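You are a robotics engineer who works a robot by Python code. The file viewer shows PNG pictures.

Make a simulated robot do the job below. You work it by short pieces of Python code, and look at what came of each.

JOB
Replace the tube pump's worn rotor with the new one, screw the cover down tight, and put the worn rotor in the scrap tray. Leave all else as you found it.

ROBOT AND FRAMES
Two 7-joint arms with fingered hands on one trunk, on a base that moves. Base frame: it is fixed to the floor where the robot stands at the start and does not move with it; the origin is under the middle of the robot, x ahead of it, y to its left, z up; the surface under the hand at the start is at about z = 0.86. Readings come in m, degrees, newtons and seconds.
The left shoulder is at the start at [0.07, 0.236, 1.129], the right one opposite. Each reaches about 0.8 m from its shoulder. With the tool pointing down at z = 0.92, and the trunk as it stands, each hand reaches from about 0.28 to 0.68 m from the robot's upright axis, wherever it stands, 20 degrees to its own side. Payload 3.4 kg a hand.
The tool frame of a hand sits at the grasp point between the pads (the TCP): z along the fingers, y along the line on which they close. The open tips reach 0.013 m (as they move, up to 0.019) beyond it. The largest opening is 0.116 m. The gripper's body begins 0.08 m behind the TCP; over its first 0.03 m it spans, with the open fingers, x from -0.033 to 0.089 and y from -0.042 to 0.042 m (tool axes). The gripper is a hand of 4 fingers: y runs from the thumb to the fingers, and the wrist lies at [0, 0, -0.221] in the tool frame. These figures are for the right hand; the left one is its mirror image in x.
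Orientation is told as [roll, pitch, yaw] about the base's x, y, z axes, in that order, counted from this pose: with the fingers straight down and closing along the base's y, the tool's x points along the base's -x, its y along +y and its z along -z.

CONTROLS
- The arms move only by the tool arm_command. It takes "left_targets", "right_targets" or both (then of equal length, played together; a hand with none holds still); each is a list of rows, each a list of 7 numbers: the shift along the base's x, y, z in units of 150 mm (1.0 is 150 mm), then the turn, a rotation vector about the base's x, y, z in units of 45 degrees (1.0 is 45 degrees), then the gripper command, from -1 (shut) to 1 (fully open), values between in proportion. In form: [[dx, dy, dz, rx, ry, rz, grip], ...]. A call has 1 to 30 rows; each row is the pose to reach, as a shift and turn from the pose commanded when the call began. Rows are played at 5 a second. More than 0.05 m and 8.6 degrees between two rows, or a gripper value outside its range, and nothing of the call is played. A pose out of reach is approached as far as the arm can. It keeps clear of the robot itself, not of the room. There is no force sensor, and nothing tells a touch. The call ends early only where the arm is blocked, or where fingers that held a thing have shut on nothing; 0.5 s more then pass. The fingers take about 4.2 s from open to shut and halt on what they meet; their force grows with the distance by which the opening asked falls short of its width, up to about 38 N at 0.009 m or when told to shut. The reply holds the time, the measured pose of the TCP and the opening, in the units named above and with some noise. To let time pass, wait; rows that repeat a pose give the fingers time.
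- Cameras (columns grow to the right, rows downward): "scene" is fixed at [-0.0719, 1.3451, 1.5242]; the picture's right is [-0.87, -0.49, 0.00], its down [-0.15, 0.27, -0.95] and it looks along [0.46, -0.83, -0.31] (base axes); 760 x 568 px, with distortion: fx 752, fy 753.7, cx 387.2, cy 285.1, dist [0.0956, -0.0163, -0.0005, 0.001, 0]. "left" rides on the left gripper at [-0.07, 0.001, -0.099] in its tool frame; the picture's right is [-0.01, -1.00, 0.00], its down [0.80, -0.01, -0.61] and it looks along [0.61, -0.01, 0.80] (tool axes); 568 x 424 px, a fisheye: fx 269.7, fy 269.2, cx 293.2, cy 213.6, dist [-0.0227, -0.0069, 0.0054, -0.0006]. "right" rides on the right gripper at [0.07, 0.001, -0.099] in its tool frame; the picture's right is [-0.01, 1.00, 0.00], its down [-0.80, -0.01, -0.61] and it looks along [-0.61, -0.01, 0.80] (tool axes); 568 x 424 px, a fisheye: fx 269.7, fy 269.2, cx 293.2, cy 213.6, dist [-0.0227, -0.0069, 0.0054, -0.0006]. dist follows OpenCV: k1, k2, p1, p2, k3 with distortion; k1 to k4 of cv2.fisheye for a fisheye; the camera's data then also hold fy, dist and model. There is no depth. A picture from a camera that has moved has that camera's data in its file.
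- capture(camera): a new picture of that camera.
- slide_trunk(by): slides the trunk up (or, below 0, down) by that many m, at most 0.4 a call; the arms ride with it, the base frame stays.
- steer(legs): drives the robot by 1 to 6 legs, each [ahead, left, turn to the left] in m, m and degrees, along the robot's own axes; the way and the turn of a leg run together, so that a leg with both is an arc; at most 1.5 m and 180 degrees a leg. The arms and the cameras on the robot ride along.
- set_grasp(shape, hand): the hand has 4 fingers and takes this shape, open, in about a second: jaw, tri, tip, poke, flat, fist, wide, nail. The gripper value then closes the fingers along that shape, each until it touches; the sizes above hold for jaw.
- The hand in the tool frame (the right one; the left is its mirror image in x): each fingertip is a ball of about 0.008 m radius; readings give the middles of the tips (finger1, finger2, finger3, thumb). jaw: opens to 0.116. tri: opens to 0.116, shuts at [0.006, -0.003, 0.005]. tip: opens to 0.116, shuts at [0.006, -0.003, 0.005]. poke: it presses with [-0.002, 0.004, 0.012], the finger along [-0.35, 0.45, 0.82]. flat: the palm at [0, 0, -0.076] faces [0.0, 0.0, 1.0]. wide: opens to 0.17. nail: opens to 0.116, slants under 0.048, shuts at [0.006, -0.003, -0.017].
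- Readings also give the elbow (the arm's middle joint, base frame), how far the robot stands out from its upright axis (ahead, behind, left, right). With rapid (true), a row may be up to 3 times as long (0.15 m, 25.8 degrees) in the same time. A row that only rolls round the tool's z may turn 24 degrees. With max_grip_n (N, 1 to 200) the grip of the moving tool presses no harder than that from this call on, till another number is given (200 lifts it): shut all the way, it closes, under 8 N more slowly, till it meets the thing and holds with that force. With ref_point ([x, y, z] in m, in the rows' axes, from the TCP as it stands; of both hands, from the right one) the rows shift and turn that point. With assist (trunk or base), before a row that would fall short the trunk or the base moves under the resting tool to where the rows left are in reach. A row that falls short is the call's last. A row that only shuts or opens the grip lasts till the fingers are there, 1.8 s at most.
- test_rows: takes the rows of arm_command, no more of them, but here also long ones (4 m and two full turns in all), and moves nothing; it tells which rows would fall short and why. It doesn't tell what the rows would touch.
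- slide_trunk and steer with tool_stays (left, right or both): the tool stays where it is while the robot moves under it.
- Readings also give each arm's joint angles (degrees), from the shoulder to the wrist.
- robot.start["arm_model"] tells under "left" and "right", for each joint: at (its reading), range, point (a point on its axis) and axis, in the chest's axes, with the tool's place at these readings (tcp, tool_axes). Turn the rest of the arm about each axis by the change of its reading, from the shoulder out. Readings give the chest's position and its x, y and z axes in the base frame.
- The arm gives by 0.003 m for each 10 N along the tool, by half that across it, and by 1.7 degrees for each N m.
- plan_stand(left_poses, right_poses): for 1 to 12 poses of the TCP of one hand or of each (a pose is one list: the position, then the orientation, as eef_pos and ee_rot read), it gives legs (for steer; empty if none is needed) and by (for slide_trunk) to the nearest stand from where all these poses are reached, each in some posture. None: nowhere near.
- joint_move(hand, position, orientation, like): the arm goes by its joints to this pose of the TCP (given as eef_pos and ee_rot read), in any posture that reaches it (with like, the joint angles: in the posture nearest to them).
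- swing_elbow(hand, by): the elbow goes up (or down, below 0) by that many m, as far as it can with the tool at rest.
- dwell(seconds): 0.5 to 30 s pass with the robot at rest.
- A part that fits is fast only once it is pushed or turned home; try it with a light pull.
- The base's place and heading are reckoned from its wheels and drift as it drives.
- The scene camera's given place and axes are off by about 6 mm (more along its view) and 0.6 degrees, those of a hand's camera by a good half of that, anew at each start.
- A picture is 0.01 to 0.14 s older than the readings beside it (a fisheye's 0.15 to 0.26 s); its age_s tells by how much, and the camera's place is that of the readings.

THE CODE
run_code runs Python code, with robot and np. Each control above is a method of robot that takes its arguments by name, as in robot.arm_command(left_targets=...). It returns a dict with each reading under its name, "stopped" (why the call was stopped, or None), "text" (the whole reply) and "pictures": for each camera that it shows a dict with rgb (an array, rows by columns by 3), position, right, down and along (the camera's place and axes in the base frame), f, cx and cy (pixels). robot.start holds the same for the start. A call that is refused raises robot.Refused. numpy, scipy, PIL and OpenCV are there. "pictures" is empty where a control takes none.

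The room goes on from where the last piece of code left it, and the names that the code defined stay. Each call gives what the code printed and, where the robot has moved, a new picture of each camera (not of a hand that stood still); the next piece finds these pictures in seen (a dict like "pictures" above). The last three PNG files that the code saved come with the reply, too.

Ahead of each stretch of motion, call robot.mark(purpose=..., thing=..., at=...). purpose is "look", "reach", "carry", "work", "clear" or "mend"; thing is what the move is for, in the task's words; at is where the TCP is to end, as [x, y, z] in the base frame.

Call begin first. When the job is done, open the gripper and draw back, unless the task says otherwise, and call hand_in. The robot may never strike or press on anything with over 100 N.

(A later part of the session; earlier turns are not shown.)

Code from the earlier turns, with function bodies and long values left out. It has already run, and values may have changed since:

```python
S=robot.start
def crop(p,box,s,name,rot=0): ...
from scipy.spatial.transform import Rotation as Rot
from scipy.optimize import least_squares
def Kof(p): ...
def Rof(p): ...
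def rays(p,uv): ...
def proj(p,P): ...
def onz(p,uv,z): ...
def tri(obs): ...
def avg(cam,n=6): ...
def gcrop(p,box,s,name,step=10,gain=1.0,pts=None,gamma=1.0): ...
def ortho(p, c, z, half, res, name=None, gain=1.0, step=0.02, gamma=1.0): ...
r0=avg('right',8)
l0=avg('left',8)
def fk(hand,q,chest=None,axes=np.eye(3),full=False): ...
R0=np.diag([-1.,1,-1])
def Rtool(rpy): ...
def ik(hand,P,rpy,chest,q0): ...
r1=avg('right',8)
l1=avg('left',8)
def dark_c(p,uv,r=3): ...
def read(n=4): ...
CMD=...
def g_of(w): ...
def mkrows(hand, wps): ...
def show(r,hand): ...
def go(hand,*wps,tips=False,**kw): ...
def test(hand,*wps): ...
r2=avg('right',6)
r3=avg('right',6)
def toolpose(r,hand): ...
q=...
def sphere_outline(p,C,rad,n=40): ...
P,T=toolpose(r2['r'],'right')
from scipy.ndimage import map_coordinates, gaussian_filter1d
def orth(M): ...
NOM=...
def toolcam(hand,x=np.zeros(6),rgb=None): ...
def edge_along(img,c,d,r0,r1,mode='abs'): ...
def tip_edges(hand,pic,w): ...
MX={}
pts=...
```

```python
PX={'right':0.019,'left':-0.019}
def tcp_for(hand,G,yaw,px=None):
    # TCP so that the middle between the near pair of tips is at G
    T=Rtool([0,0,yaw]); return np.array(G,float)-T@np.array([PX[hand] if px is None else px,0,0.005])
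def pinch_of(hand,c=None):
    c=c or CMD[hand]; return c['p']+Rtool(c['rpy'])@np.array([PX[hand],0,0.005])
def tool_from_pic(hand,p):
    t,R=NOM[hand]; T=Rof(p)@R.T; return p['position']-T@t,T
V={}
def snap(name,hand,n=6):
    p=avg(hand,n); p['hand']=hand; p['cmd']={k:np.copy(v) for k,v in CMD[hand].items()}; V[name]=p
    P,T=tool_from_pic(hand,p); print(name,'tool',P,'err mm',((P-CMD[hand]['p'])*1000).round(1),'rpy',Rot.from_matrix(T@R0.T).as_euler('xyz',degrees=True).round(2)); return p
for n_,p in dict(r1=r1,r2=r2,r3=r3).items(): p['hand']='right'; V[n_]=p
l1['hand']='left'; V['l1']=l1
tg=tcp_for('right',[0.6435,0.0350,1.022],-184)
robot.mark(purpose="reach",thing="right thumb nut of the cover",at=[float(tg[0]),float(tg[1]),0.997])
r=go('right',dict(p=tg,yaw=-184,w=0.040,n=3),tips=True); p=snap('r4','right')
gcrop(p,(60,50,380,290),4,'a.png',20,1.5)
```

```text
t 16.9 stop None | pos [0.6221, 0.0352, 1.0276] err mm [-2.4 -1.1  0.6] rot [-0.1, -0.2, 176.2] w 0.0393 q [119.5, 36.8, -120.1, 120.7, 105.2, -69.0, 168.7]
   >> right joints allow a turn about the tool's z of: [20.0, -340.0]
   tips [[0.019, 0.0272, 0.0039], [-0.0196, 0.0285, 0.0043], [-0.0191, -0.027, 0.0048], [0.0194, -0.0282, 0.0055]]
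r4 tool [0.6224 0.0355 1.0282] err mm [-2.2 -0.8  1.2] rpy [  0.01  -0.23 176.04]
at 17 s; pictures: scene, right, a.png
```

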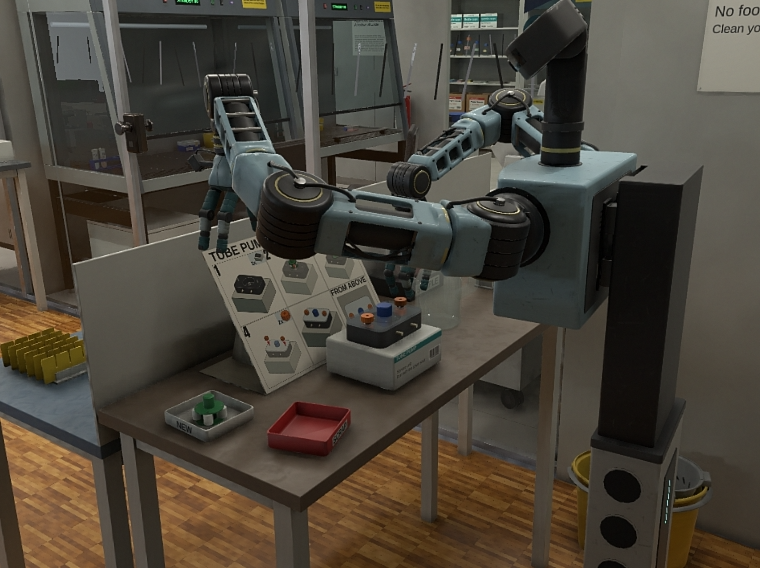

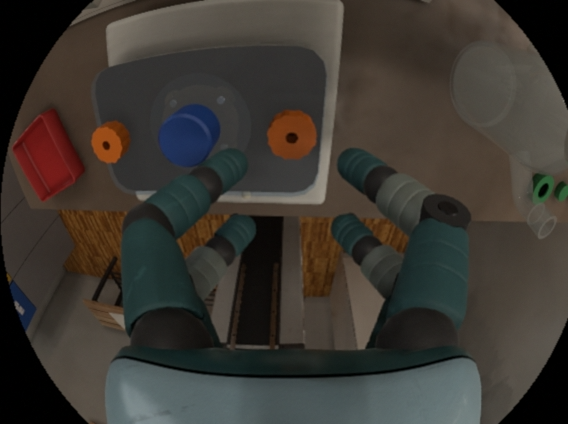

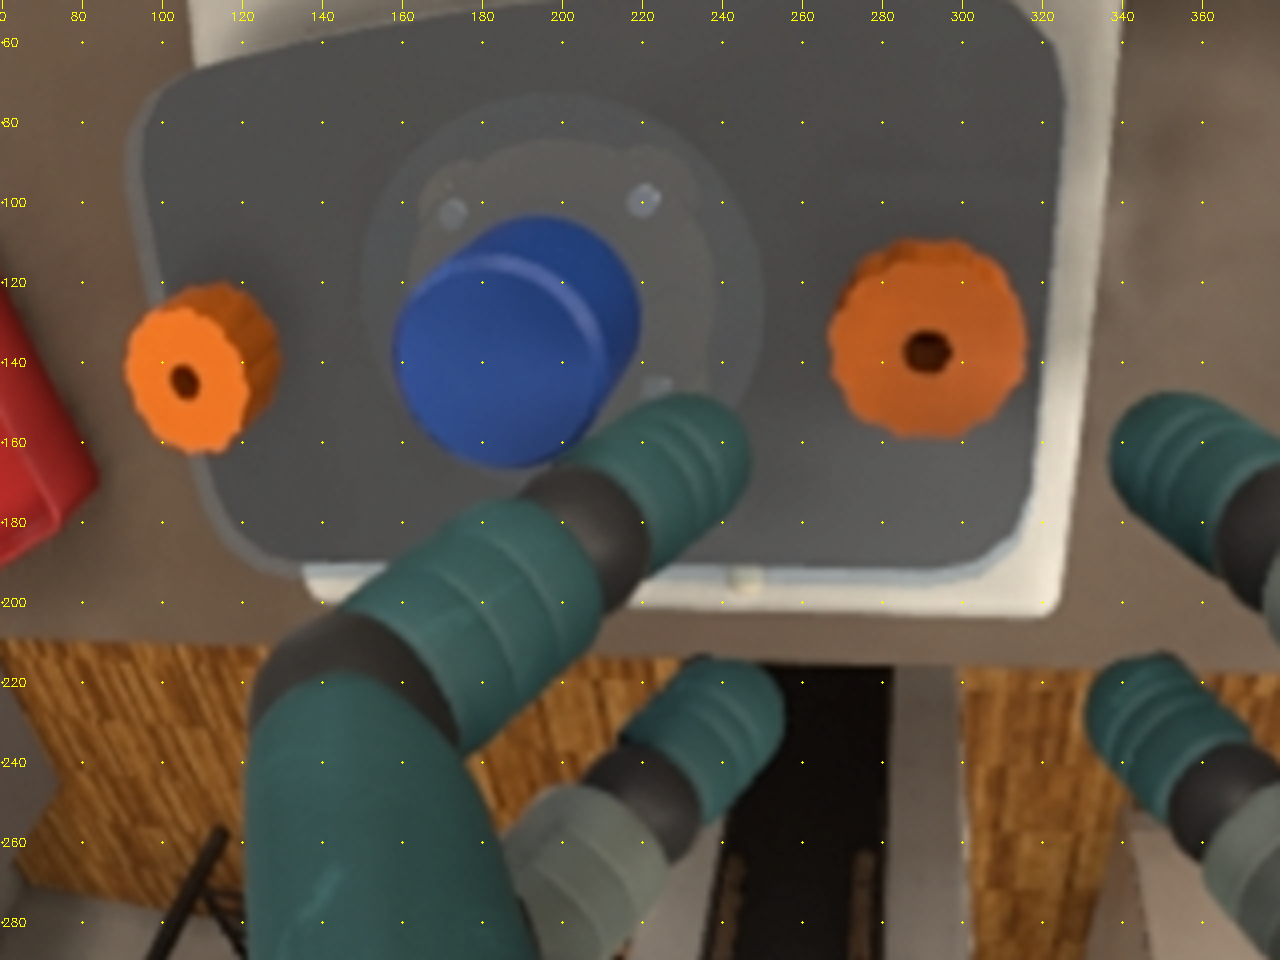

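```python
def blob(p,uv,r=6,sign=-1,ch=0):
    c=np.array(uv,float)
    for it in range(4):
        u,v=int(round(c[0])),int(round(c[1])); a=sign*(p['rgb'][v-r:v+r+1,u-r:u+r+1].astype(float)); a=a[...,ch] if ch is not None else a.mean(2)
        yy,xx=np.mgrid[-r:r+1,-r:r+1]; rr=np.hypot(xx+u-c[0],yy+v-c[1]); bg=np.median(a[(rr>r-1.2)&(rr<r+.5)]); pk=a[rr<r/2].max()
        w=np.clip((a-bg)/(pk-bg)-0.25,0,0.5)*(rr<r); c=np.array([u+(w*xx).sum()/w.sum(),v+(w*yy).sum()/w.sum()])
    return c
OB=[]
def ob(v,n,uv,s=0.3): OB.append((v,n,np.array(uv,float),s))
ob('r1','NL',(471.83,178.87));ob('r1','NR',(408.35,167.77));ob('l1','NL',(458.37,175.33));ob('l1','NR',(504.49,186.22))
ob('r2','NR',(312.3,74.2));ob('r3','NR',blob(r3,(290.5,151.5),8));ob('r3','NL',blob(r3,(123.6,127.9),7));ob('r4','NR',blob(V['r4'],(291,137.5),9));ob('r4','NL',blob(V['r4'],(105.5,145),7))
ob('r3','pA',blob(r3,(191,101),6,1,None));ob('r3','pB',blob(r3,(234,106.5),6,1,None));ob('r4','pA',blob(V['r4'],(172.7,102.7),6,1,None));ob('r4','pB',blob(V['r4'],(220.3,99.5),7,1,None))
ob('r2','pB',blob(r2,(327,25),5,1,None));ob('r2','pC',blob(r2,(289.5,26.3),5,1,None));ob('r3','pC',(228.7,147.3),0.6);ob('r4','pC',(223.6,146.8),0.7)
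for o in OB: print(o)
TIPE={h:sum([tip_edges(h,p,w) for p,w in pics],[]) for h,pics in (('right',[(r1,0.116),(r2,0.046),(V['r4'],0.0395)]),('left',[(l0,0.116),(l1,0.116)]))}
def cam_of(v,mx=None,dx=np.zeros(6)):
    p=V[v] if isinstance(v,str) else v; h=p['hand']; P,T=tool_from_pic(h,p); P=P+dx[:3]; T=Rot.from_rotvec(dx[3:]).as_matrix()@T
    c=toolcam(h,MX[h] if mx is None else mx,p['rgb']); c.update(position=P+T@c['position'],right=T@c['right'],down=T@c['down'],along=T@c['along'],P=P,T=T); return c
PT={};DX={}
def bundle(extra=None,verbose=True):
    vs=sorted({o[0] for o in OB}); ns=[n for n in sorted({o[1] for o in OB}) if sum(o[1]==n for o in OB)>1]; obs=[o for o in OB if o[1] in ns]
    X0=[tri([(V[o[0]],o[2]) for o in obs if o[1]==n])[0] for n in ns]
    byv={v:[o for o in obs if o[0]==v] for v in vs}; vs=[v for v in vs if byv[v]]
    TC={h:(np.array([e[0] for e in E]),np.array([e[1] for e in E])) for h,E in TIPE.items()}
    def un(x): return {'right':x[:6],'left':x[6:12]},dict(zip(vs,x[12:12+6*len(vs)].reshape(-1,6))),dict(zip(ns,x[12+6*len(vs):].reshape(-1,3)))
    def f(x):
        mx,dx,pt=un(x); out=[]
        for v in vs:
            c=cam_of(v,mx[V[v]['hand']],dx[v]); O=byv[v]
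            out.append(((proj(c,[pt[o[1]] for o in O])-np.array([o[2] for o in O]))/np.array([o[3] for o in O])[:,None]).ravel())
        for v in vs: out+= [dx[v][:3]/0.0007,dx[v][3:]/np.radians(0.12)]
        for h in mx:
            out+=[mx[h][:3]/0.002,mx[h][3:]/np.radians(0.22)]; cam=toolcam(h,mx[h]); Cs,UV=TC[h]
            out.append((np.linalg.norm(np.cross(Cs-cam['position'],rays(cam,UV)),axis=1)-0.008)/0.0005*np.sqrt(10/len(Cs)))
        if extra: out.append(extra(pt))
        return np.concatenate(out)
    s=least_squares(f,np.r_[np.zeros(12+6*len(vs)),np.ravel(X0)],x_scale=1e-3); mx,dx,pt=un(s.x)
    sd=np.sqrt(np.diag(np.linalg.inv(s.jac.T@s.jac))); smx,_,spt=un(sd)
    MX.update(mx);DX.update(dx);PT.update(pt)
    if verbose:
        print('cost',2*s.cost,'pix',np.abs(s.fun[:2*len(obs)]).max())
        for h in mx: print(h,(mx[h][:3]*1000).round(2),np.degrees(mx[h][3:]).round(2),'sd',(smx[h][:3]*1000).round(2))
        for v in vs: print(v,(dx[v][:3]*1000).round(2),np.degrees(dx[v][3:]).round(2))
        for n in ns: print(n,pt[n],(spt[n]*1000).round(1))
def C(v): return cam_of(v,None,DX.get(v,np.zeros(6)))
ex=lambda pt: np.array([(pt['NL'][2]-pt['NR'][2])/0.0002,(pt['pA'][2]-pt['pB'][2])/0.0002,(pt['pC'][2]-pt['pB'][2])/0.0002])
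bundle(ex)
def circ(c,r,n=48): th=np.linspace(0,2*np.pi,n,endpoint=False); return np.array(c)+r*np.c_[np.cos(th),np.sin(th),0*th]
c4=C('r4'); print('nut in tool',c4['T'].T@(PT['NR']-c4['P'])); M=(PT['NL']+PT['NR'])/2; print(M,np.linalg.norm(PT['NL']-PT['NR']))
pts=np.vstack([proj(c4,circ([*M[:2],z],0.016)) for z in (1.004,0.981)]+[proj(c4,circ(PT[n]-[0,0,dz],0.013)) for n in('NL','NR') for dz in (0,0.012)])
gcrop(c4,(80,90,330,180),6,'a.png',20,1.5,pts=pts)
```

```text
('r1', 'NL', array([471.83, 178.87]), 0.3)
('r1', 'NR', array([408.35, 167.77]), 0.3)
('l1', 'NL', array([458.37, 175.33]), 0.3)
('l1', 'NR', array([504.49, 186.22]), 0.3)
('r2', 'NR', array([312.3,  74.2]), 0.3)
('r3', 'NR', array([290.5164, 151.3962]), 0.3)
('r3', 'NL', array([123.613 , 127.9487]), 0.3)
('r4', 'NR', array([291.3862, 137.5058]), 0.3)
('r4', 'NL', array([105.8099, 145.0704]), 0.3)
('r3', 'pA', array([190.8783, 101.029 ]), 0.3)
('r3', 'pB', array([233.982 , 106.7549]), 0.3)
('r4', 'pA', array([172.9295, 102.5377]), 0.3)
('r4', 'pB', array([220.742 ,  99.3977]), 0.3)
('r2', 'pB', array([326.8156,  25.1691]), 0.3)
('r2', 'pC', array([289.6424,  26.3136]), 0.3)
('r3', 'pC', array([228.7, 147.3]), 0.6)
('r4', 'pC', array([223.6, 146.8]), 0.7)
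cost 38.53166055321858 pix 0.881049420471148
right [ 1.79 -0.65 -2.07] [-0.17 -0.04 -0.14] sd [0.53 0.44 0.58]
left [-1.16 -0.45 -0.15] [ 0.07  0.09 -0.09] sd [0.5  0.49 0.49]
l1 [-0.08 -0.17  0.18] [-0.05  0.02 -0.01]
r1 [-0.24  0.2   0.09] [0.05 0.02 0.01]
r2 [-0.11 -0.06  0.  ] [-0.    0.01 -0.  ]
r3 [ 0.64 -0.65 -0.14] [-0.08 -0.02 -0.14]
r4 [-0.21  0.69 -0.14] [0.06 0.   0.17]
NL [0.6551 0.1511 0.9961] [0.6 0.7 0.9]
NR [0.6428 0.0353 0.9961] [0.5 0.4 0.9]
pA [0.6666 0.1068 0.9734] [0.5 0.7 1.3]
pB [0.663  0.0757 0.9734] [0.5 0.5 1.3]
pC [0.6319 0.0791 0.9734] [0.6 0.6 1.3]
nut in tool [ 0.0208 -0.0004  0.0318]
[0.649  0.0932 0.9961] 0.11647888965137665
at 17 s; pictures: a.png
```

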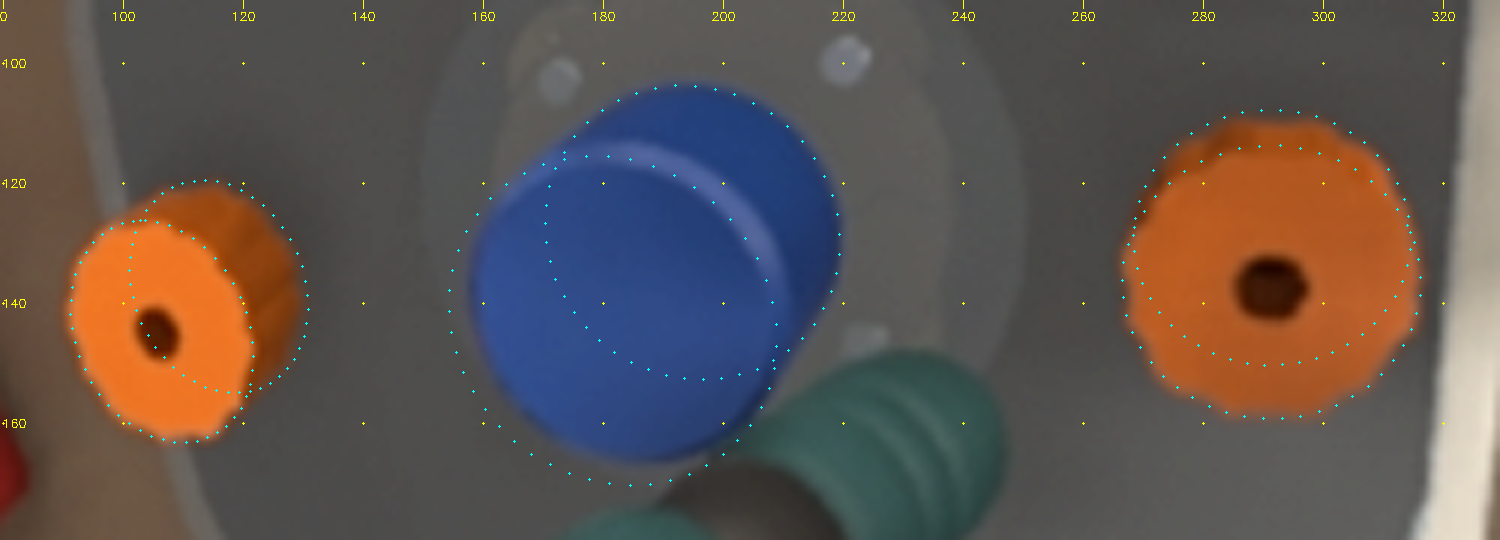

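```python
c=C('r4'); pin=c['P']+c['T']@np.array([0.019,0,0.005]); d=PT['NR']-[0,0,0.0048]-pin; print(d)
r=go('right',dict(d=d*np.array([1,1,0.6])),dict(d=d*np.array([0,0,0.4]))); p=snap('r5','right')
cc=cam_of('r5'); 
for n,rr,sg,ch in (('NR',10,-1,0),('NL',7,-1,0),('pA',7,1,None),('pB',8,1,None)):
    u0=proj(cc,PT[n])[0]; u=blob(p,u0,rr,sg,ch); print(n,u0,u); ob('r5',n,u)
bundle(ex); c=C('r5'); print('nut in tool',c['T'].T@(PT['NR']-c['P']))
gcrop(p,(60,70,380,290),4,'a.png',20,1.5)
```

```text
[ 0.0017  0.0003 -0.0316]
t 17.9 stop None | pos [0.6251, 0.0368, 0.9956] err mm [-1.2  0.2  0.2] rot [-0.1, -0.2, 176.2] w 0.0399 q [115.7, 35.1, -122.1, 119.4, 101.2, -65.9, 169.8]
   >> right joints allow a turn about the tool's z of: [0.0, -340.0]
r5 tool [0.6261 0.0367 0.9962] err mm [-0.2  0.1  0.8] rpy [  0.    -0.24 176.09]
NR [292.8234 172.7921] [295.6187 171.3817]
NL [ 80.0622 176.8773] [ 81.5848 176.5867]
pA [152.1737 125.866 ] [155.5834 123.2471]
pB [207.0996 122.169 ] [210.1505 119.7765]
cost 65.00014471130943 pix 2.1152732921877755
right [ 1.57 -0.77 -2.09] [-0.2   0.04 -0.13] sd [0.52 0.44 0.57]
left [-1.15 -0.47 -0.15] [ 0.06  0.09 -0.1 ] sd [0.5  0.49 0.49]
l1 [-0.07 -0.18  0.17] [-0.04  0.02 -0.01]
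r1 [-0.19  0.04  0.03] [0.03 0.02 0.  ]
r2 [-0.25 -0.23  0.09] [-0.01  0.04  0.04]
r3 [ 0.84 -0.95 -0.21] [-0.1  -0.07 -0.13]
r4 [-0.08  0.29 -0.32] [ 0.03 -0.03  0.17]
r5 [-0.27  1.03  0.25] [-0.    0.05 -0.05]
NL [0.6551 0.1509 0.9958] [0.6 0.7 0.8]
NR [0.6428 0.035  0.9958] [0.4 0.4 0.8]
pA [0.6665 0.1071 0.9712] [0.5 0.7 1.1]
pB [0.6629 0.0758 0.9712] [0.5 0.5 1.1]
pC [0.6315 0.0792 0.9713] [0.5 0.5 1.1]
nut in tool [0.0171 0.0015 0.0006]
at 18 s; pictures: scene, right, a.png
```

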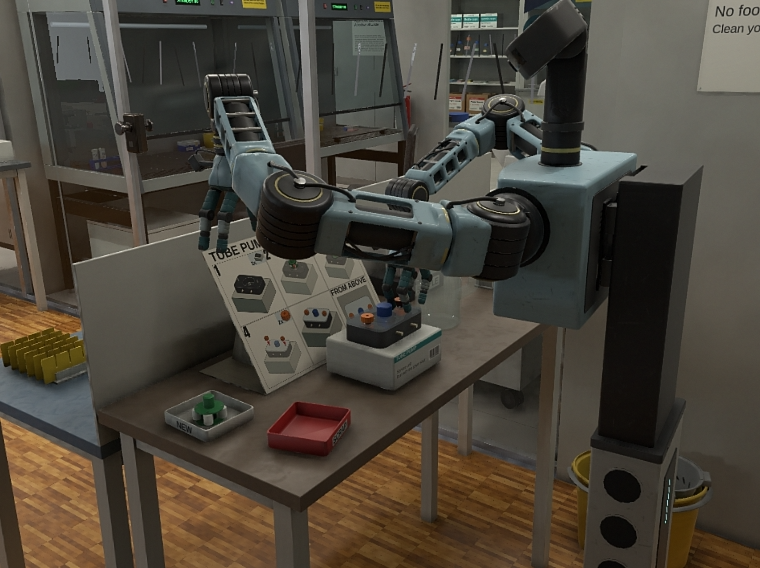

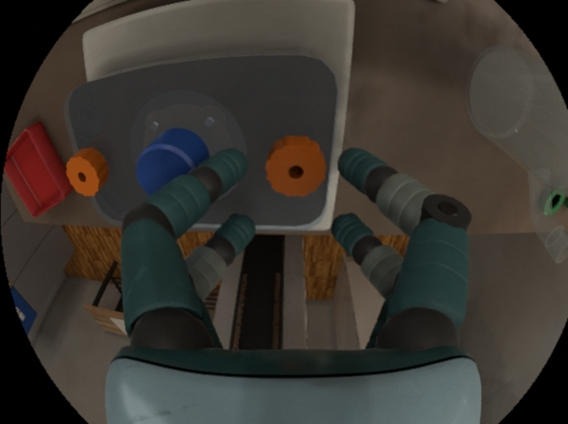

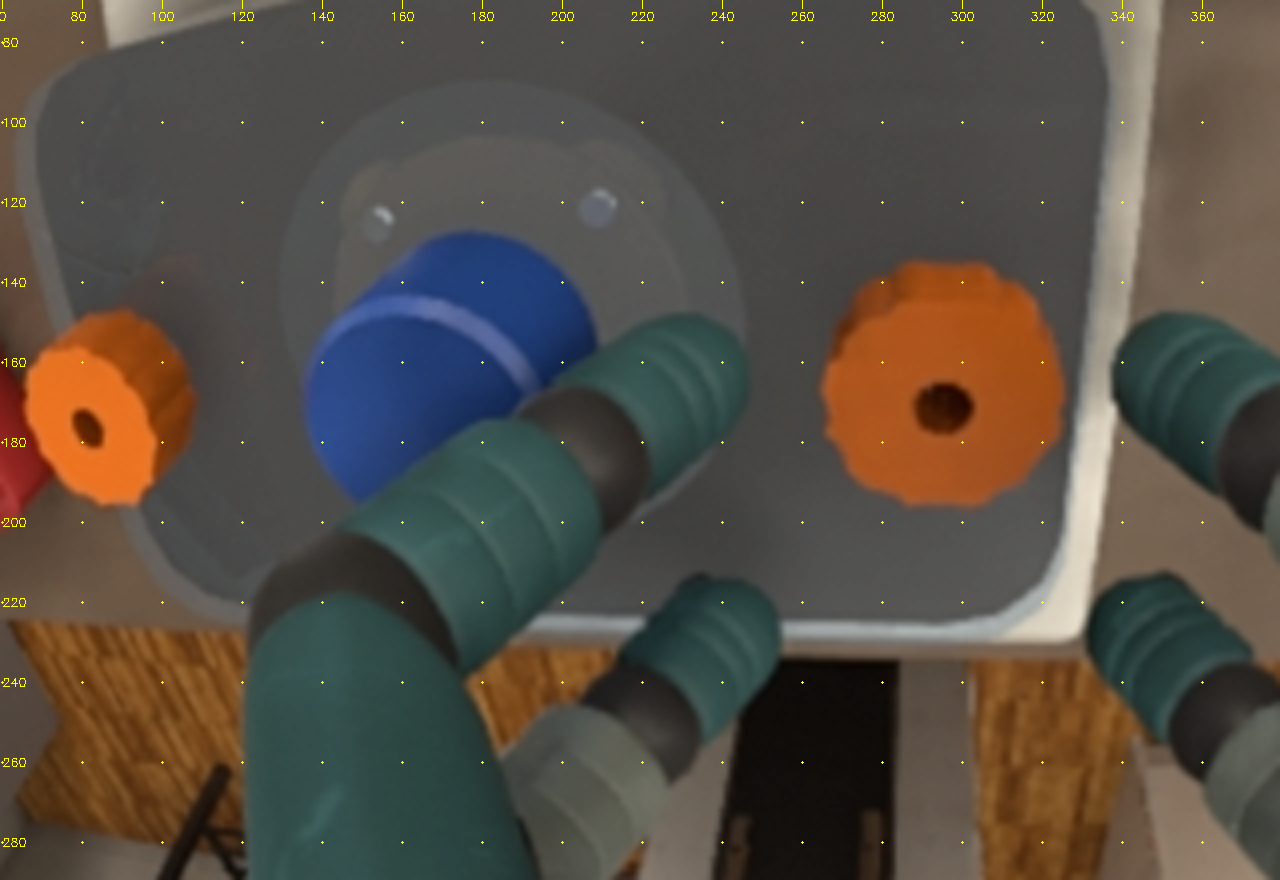

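```python
OB[:]=[o for o in OB if not(o[0] in('r5','r4') and o[1] in('pA','pB'))]
ob('r5','pA',(154.3,125.3),.4);ob('r5','pB',(208.7,121.2),.4);ob('r4','pA',(172.8,102.7),.4);ob('r4','pB',(220.3,99.6),.4)
bundle(ex,False)
GR=np.array([0.6432,0.0342,0.9905])
r=go('right',dict(p=tcp_for('right',GR,-184),w=0.032),dict(w=0.016),dict(w=0.016),tips=True); p=snap('r6','right')
print(blob(p,(293,168),10))
gcrop(p,(60,70,380,290),4,'a.png',20,1.5)
```

```text
t 19.5 stop None | pos [0.6238, 0.036, 0.9961] err mm [-0.4  0.5  0.6] rot [0.0, -0.3, 176.3] w 0.0235 q [115.8, 35.4, -122.2, 119.8, 101.1, -66.0, 169.8]
   >> right joints allow a turn about the tool's z of: [0.0, -340.0]
   tips [[0.0187, 0.017, 0.003], [-0.0201, 0.0051, -0.0005], [-0.0184, -0.0054, -0.0011], [0.0185, -0.0169, 0.0025]]
r6 tool [0.6247 0.0372 0.9972] err mm [0.5 1.6 1.7] rpy [  0.14  -0.36 176.11]
[292.9406 168.4817]
at 20 s; pictures: scene, right, a.png
```

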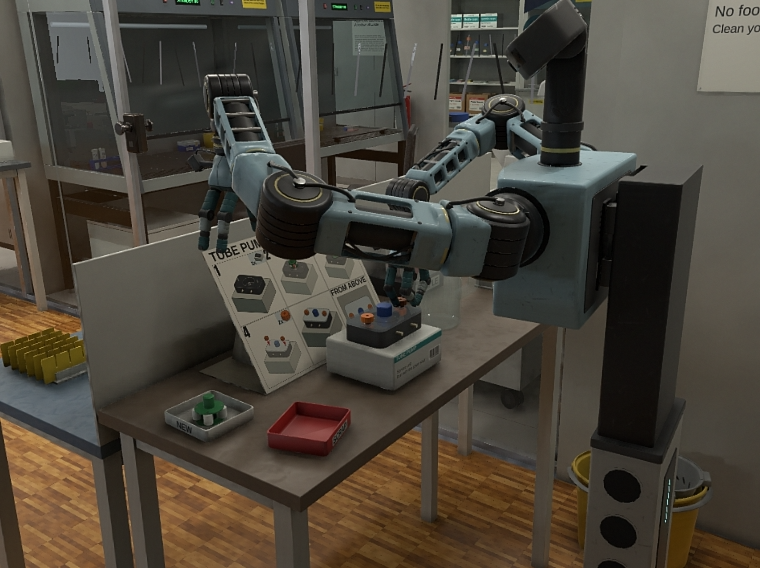

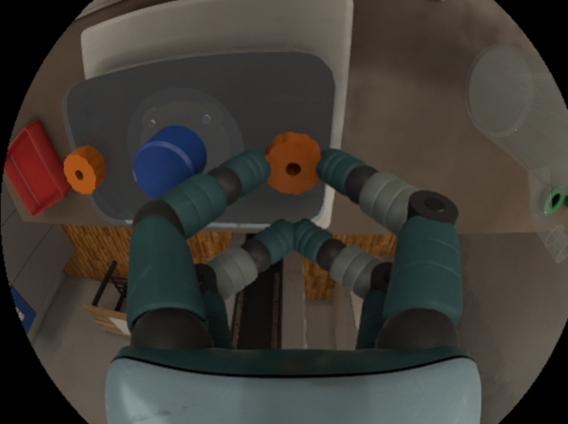

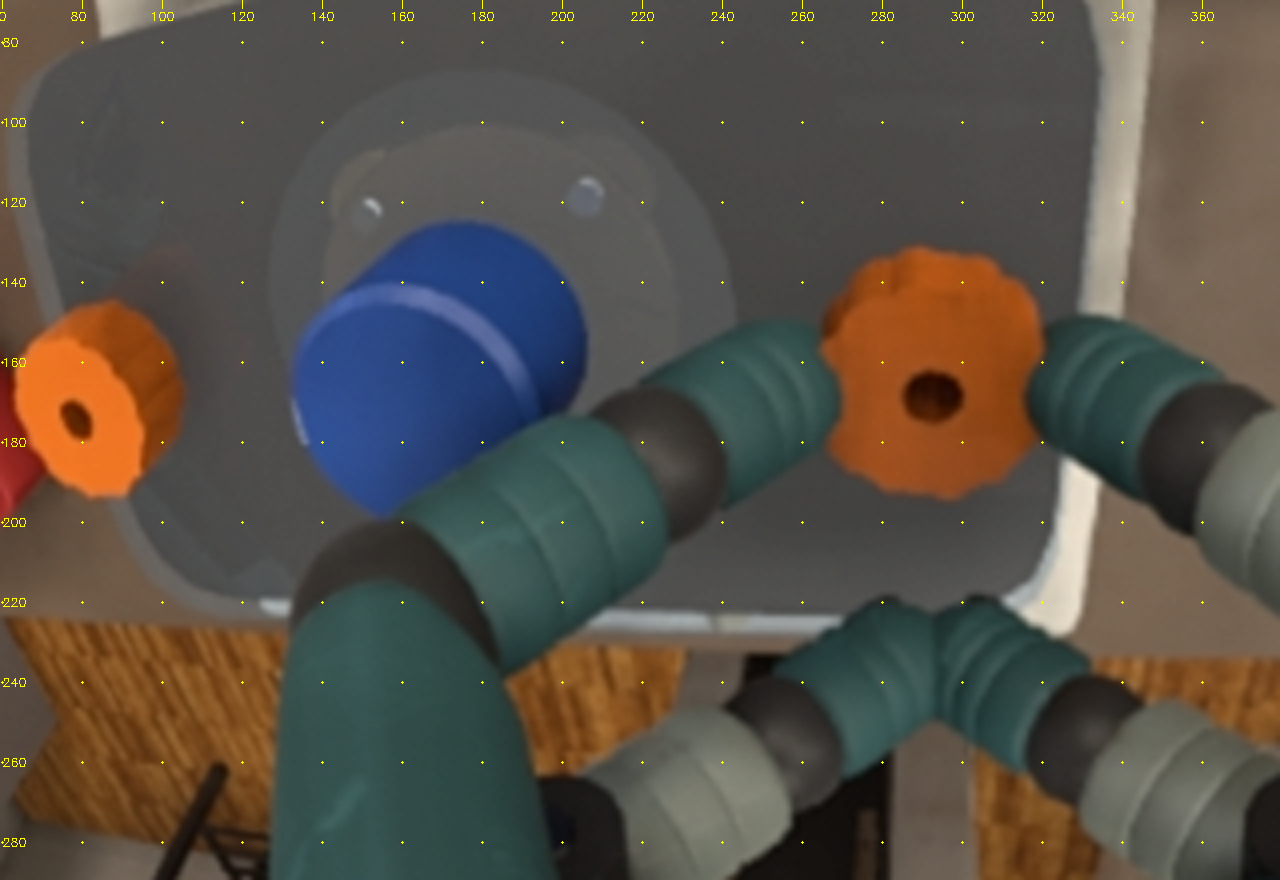

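```python
def arc(hand,G,y0,y1,dz=0,w=None,a=8.3,px=None):
    n=int(np.ceil(abs(y1-y0)/a)); out=[]
    for i in range(1,n+1):
        y=y0+(y1-y0)*i/n; d=dict(p=tcp_for(hand,np.array(G)+[0,0,dz*i/n],y,px),yaw=y,n=1)
        if w is not None: d['w']=w
        out.append(d)
    return out
robot.mark(purpose="work",thing="unscrew the right thumb nut",at=list(map(float,tcp_for('right',GR,15))))
r=go('right',*arc('right',GR,-184,-79,-0.001),tips=True); p=snap('r7','right')
print(blob(p,(293,168),10))
gcrop(p,(160,20,420,260),4,'a.png',20,1.5)
```

```text
t 22.7 stop None | pos [0.6466, 0.0172, 0.9953] err mm [-0.2  1.7  0.8] rot [0.0, 0.1, -79.3] w 0.0229 q [111.0, 40.1, -118.3, 116.6, 98.4, -70.1, 60.1]
   >> right joints allow a turn about the tool's z of: [120.0, -230.0]
   tips [[0.0187, 0.017, 0.003], [-0.0201, 0.0051, -0.0005], [-0.0184, -0.0054, -0.0011], [0.0184, -0.018, 0.0034]]
r7 tool [0.6476 0.0164 0.9964] err mm [0.8 0.8 1.9] rpy [  0.01   0.04 -79.17]
[293.5814 168.9279]
at 23 s; pictures: scene, right, a.png
```

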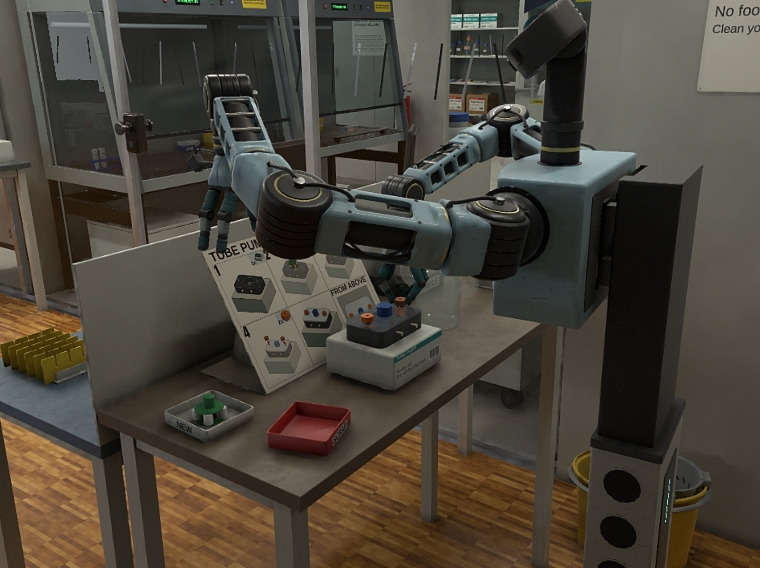

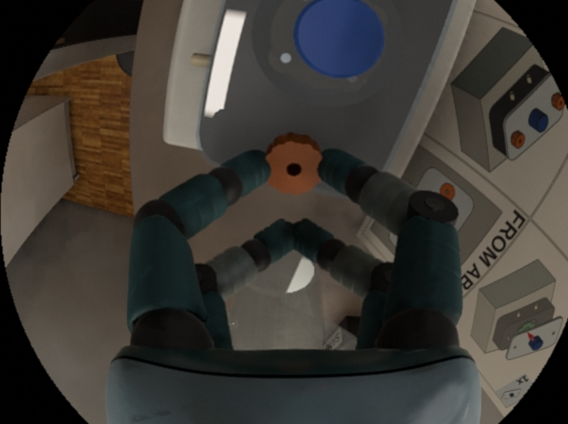

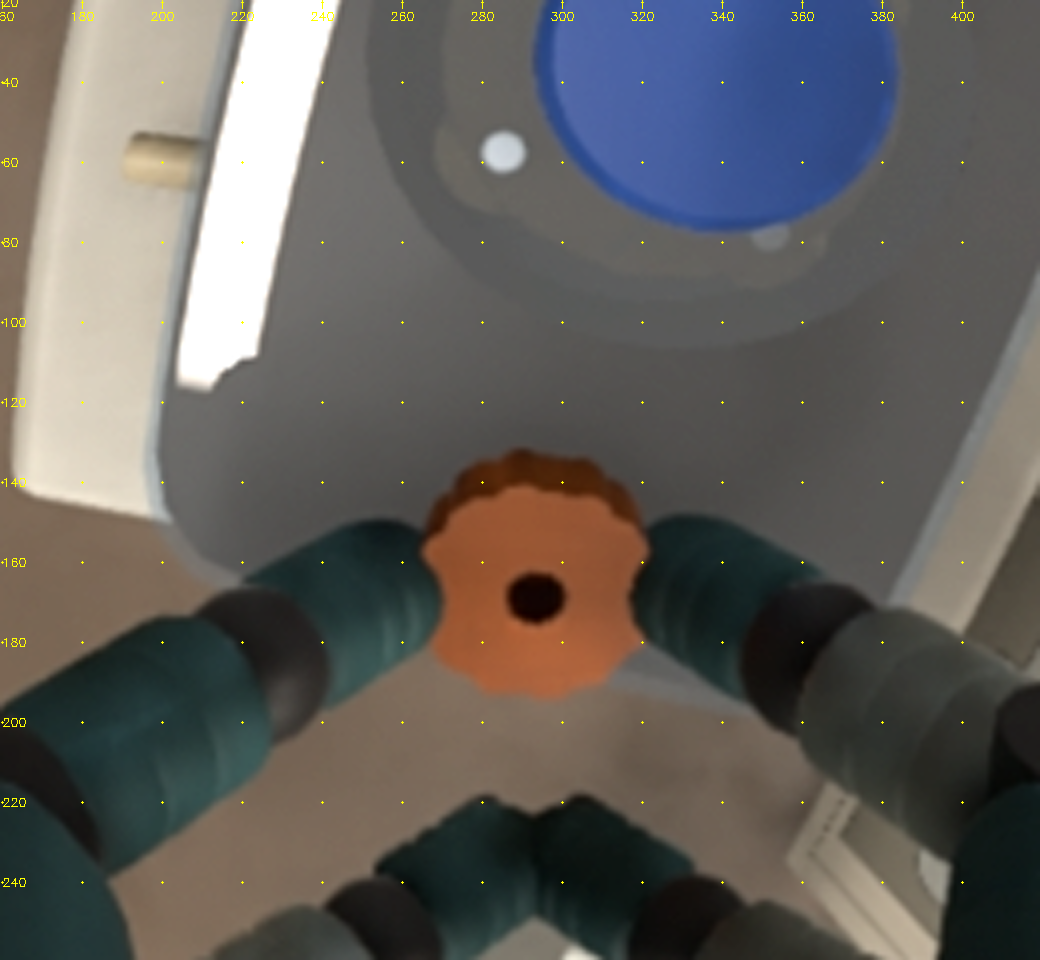

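```python
r=go('right',*arc('right',GR-[0,0,0.001],-79,18,0.0005),tips=True); p=snap('r8','right')
print(blob(p,(293,168),10))
gcrop(p,(230,60,540,260),4,'a.png',20,1.5)
sc2=avg('scene',8); gcrop(sc2,(340,275,430,345),12,'b.png',gain=1.4)
```

```text
t 25.7 stop None | pos [0.6593, 0.0408, 0.9962] err mm [-2.   0.7  1.2] rot [0.0, 0.3, 18.3] w 0.0226 q [105.8, 35.4, -112.6, 110.8, 97.7, -73.4, -36.6]
   >> right joints allow a turn about the tool's z of: [210.0, -130.0]
   tips [[0.0187, 0.017, 0.003], [-0.0201, 0.0051, -0.0005], [-0.0184, -0.0054, -0.0011], [0.0186, -0.0174, 0.0028]]
r8 tool [0.6609 0.0414 0.9972] err mm [-0.4  1.3  2.2] rpy [ 0.09  0.11 18.26]
[291.3847 169.3294]
at 26 s; pictures: scene, right, a.png, b.png
```

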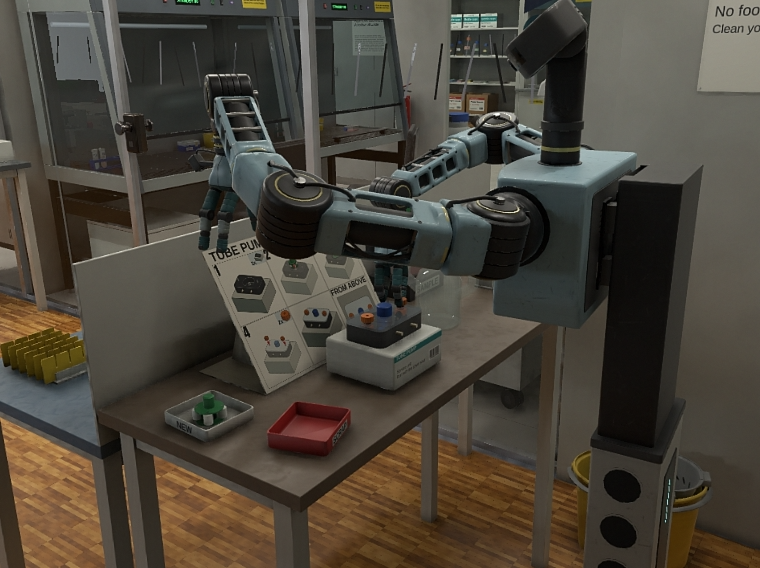

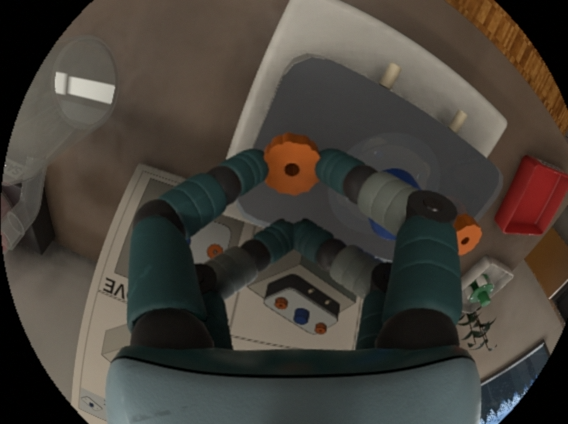

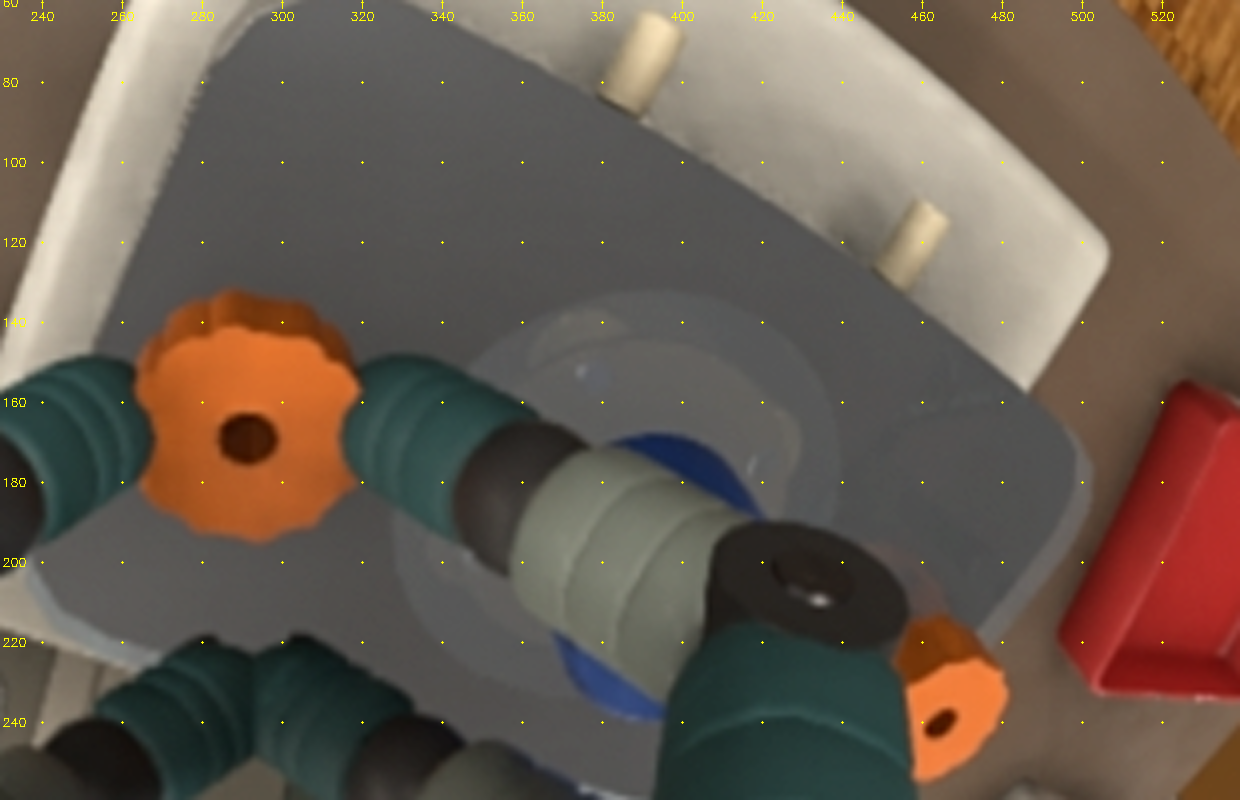

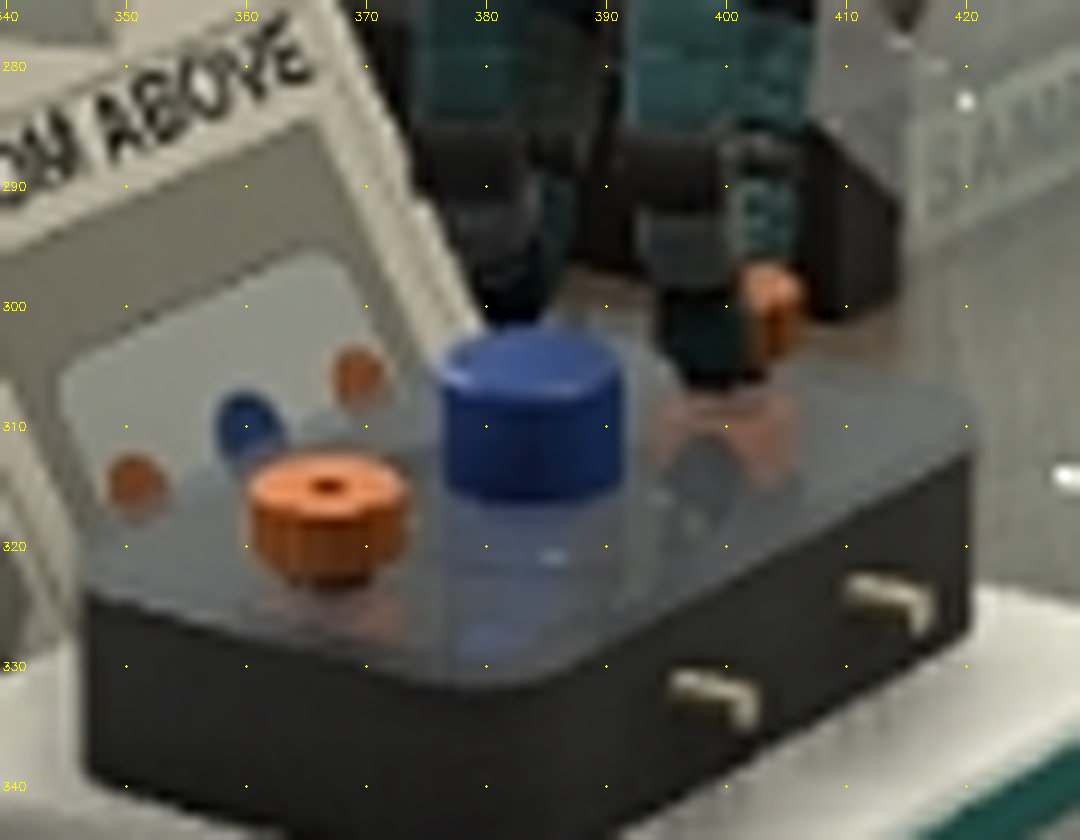

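```python
tc=toolcam('right',MX['right'])
def onx(cam,uv,x): d=rays(cam,uv); return cam['position']+d*((x-cam['position'][0])/d[:,0])[:,None]
print('open40',onx(tc,[(231,164),(204,176.5),(150,220)],0.019))
print('shut',onx(tc,[(253,165),(224,182),(158,222)],0.019))
ob('r6','NL',blob(V['r6'],(78.5,174),7));ob('r6','NR',(292.94,168.48));ob('r6','pA',(151.2,122.8),.4);ob('r6','pB',(205.9,118.7),.4)
ob('r7','pC',blob(V['r7'],(285.3,57.3),9,1,None));ob('r7','pB',(352,77.3),.6);ob('r7','NR',(293.58,168.93),.6)
ob('r8','NL',blob(V['r8'],(464.6,240),7));ob('r8','pC',(378,153.5),.5);ob('r8','NR',(291.38,169.33),.8)
bundle(ex)
def fit_circle(cam,c0,r0,z=None,r=None,arcs=None,win=3,gmin=6,img=None,name=None):
    c=np.array(c0,float); R_=r0; img=cam['rgb'] if img is None else img
    for it in range(3):
        th=np.arange(0,360,5.)
        if arcs: th=np.concatenate([np.arange(a,b,4.) for a,b in arcs])
        u=np.c_[np.cos(np.radians(th)),np.sin(np.radians(th)),0*th]; e=proj(cam,c+R_*u); e2=proj(cam,c+R_*1.05*u); E=[]
        for a,b in zip(e,e2):
            d=(b-a)/np.linalg.norm(b-a); xy,g=edge_along(img,a,d,-win,win)
            if g>gmin: E.append(xy)
        E=np.array(E)
        def f(x):
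            zz=x[2] if z is None else z; rr=x[2] if (r is None) else r
            return np.linalg.norm(onz(cam,E,zz)[:,:2]-x[:2],axis=1)-rr
        s=least_squares(f,[c[0],c[1],c[2] if z is None else R_],loss='soft_l1',f_scale=0.0002,x_scale=1e-3)
        c=np.array([s.x[0],s.x[1],s.x[2] if z is None else z]); R_=s.x[2] if r is None else r
    return c,R_,round(float(np.median(np.abs(s.fun)))*1000,2),E
M=(PT['NL']+PT['NR'])/2
for z in (0.998,1.000,1.002):
  for v,arcs in (('r7',[(180,350)]),('r4',[(60,200)])):
    print(z,v,fit_circle(C(v),[*M[:2],z],0.0158,z=z,arcs=arcs,win=4)[:3])
print(M)
```

```text
open40 [[ 0.019  -0.0273  0.0052]
 [ 0.019  -0.0371 -0.0055]
 [ 0.019  -0.0499 -0.0348]]
shut [[ 0.019  -0.0171  0.0035]
 [ 0.019  -0.0271 -0.0106]
 [ 0.019  -0.046  -0.0359]]
cost 66.36939465206608 pix 2.109877386124417
right [ 1.86 -0.82 -1.97] [-0.22 -0.09 -0.11] sd [0.44 0.37 0.54]
left [-1.19 -0.35 -0.15] [ 0.09  0.1  -0.13] sd [0.49 0.48 0.49]
l1 [-0.09 -0.2   0.23] [-0.05  0.02  0.  ]
r1 [-0.12  0.18  0.1 ] [0.03 0.01 0.04]
r2 [ 0.22 -0.11  0.06] [-0.    0.    0.03]
r3 [ 0.83 -0.8  -0.08] [-0.03 -0.03 -0.05]
r4 [ 0.04  0.42 -0.03] [ 0.1  -0.01  0.26]
r5 [-0.08  0.99  0.53] [ 0.01 -0.   -0.04]
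r6 [-0.28 -0.52 -0.61] [-0.02  0.01  0.03]
r7 [-0.94  0.21 -0.05] [ 0.01 -0.02 -0.05]
r8 [ 0.42 -0.17 -0.15] [ 0.07 -0.   -0.21]
NL [0.6551 0.1509 0.9964] [0.4 0.6 0.6]
NR [0.6433 0.0351 0.9966] [0.3 0.3 0.6]
pA [0.6667 0.1065 0.9739] [0.4 0.5 0.8]
pB [0.6632 0.0758 0.9739] [0.3 0.4 0.8]
pC [0.6322 0.0787 0.9739] [0.3 0.4 0.8]
0.998 r7 (array([0.6494, 0.0928, 0.998 ]), np.float64(0.016285930660001134), 0.03)
0.998 r4 (array([0.648 , 0.0938, 0.998 ]), np.float64(0.015734310259185046), 0.12)
1.0 r7 (array([0.6491, 0.0927, 1.    ]), np.float64(0.015956007150379987), 0.03)
1.0 r4 (array([0.6487, 0.0929, 1.    ]), np.float64(0.01548459864046994), 0.13)
1.002 r7 (array([0.6488, 0.0926, 1.002 ]), np.float64(0.015632989580830575), 0.04)
1.002 r4 (array([0.6495, 0.0918, 1.002 ]), np.float64(0.015307868062519216), 0.13)
[0.6492 0.093  0.9965]
at 26 s; pictures: none, as the robot has not moved
```

```python
def rewind(hand,G0,G1,y0,y1,w=0.033,lift=0.012):
    n=int(np.ceil(abs(y1-y0)/8.4)); out=[dict(w=w,n=1)]
    for i in range(1,n+1):
        y=y0+(y1-y0)*i/n; h=lift*min(1,i/3,(n-i)/4); G=np.array(G0)+(np.array(G1)-G0)*i/n
        out.append(dict(p=tcp_for(hand,G+[0,0,h],y),yaw=y,n=1))
    return out
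G0=pinch_of('right'); GR=np.array([0.6432,0.0348,0.9895])
robot.mark(purpose="work",thing="unscrew the right thumb nut",at=list(map(float,tcp_for('right',GR,-184))))
r=go('right',*rewind('right',G0,GR,18,-184),tips=True); p=snap('r9','right')
print(blob(p,(293,168),10),blob(p,(79,176),7))
gcrop(p,(60,70,380,290),4,'a.png',20,1.5)
sc2=avg('scene',8); gcrop(sc2,(340,275,430,345),12,'b.png',gain=1.4)
```

```text
t 32.1 stop None | pos [0.6225, 0.0383, 0.9956] err mm [-1.7  2.2  1.1] rot [-0.1, 0.0, 175.9] w 0.033 q [117.3, 34.3, -124.1, 120.0, 101.9, -63.9, 170.1]
   >> right joints allow a turn about the tool's z of: [0.0, -340.0]
   tips [[0.0191, 0.0236, 0.0038], [-0.0195, 0.0242, 0.0053], [-0.0185, -0.0239, 0.004], [0.0193, -0.0236, 0.0041]]
r9 tool [0.6231 0.0392 0.9953] err mm [-1.2  3.1  0.8] rpy [ -0.24  -0.18 175.92]
[297.238  169.0229] [ 79.0575 173.5549]
at 32 s; pictures: scene, right, a.png, b.png
```

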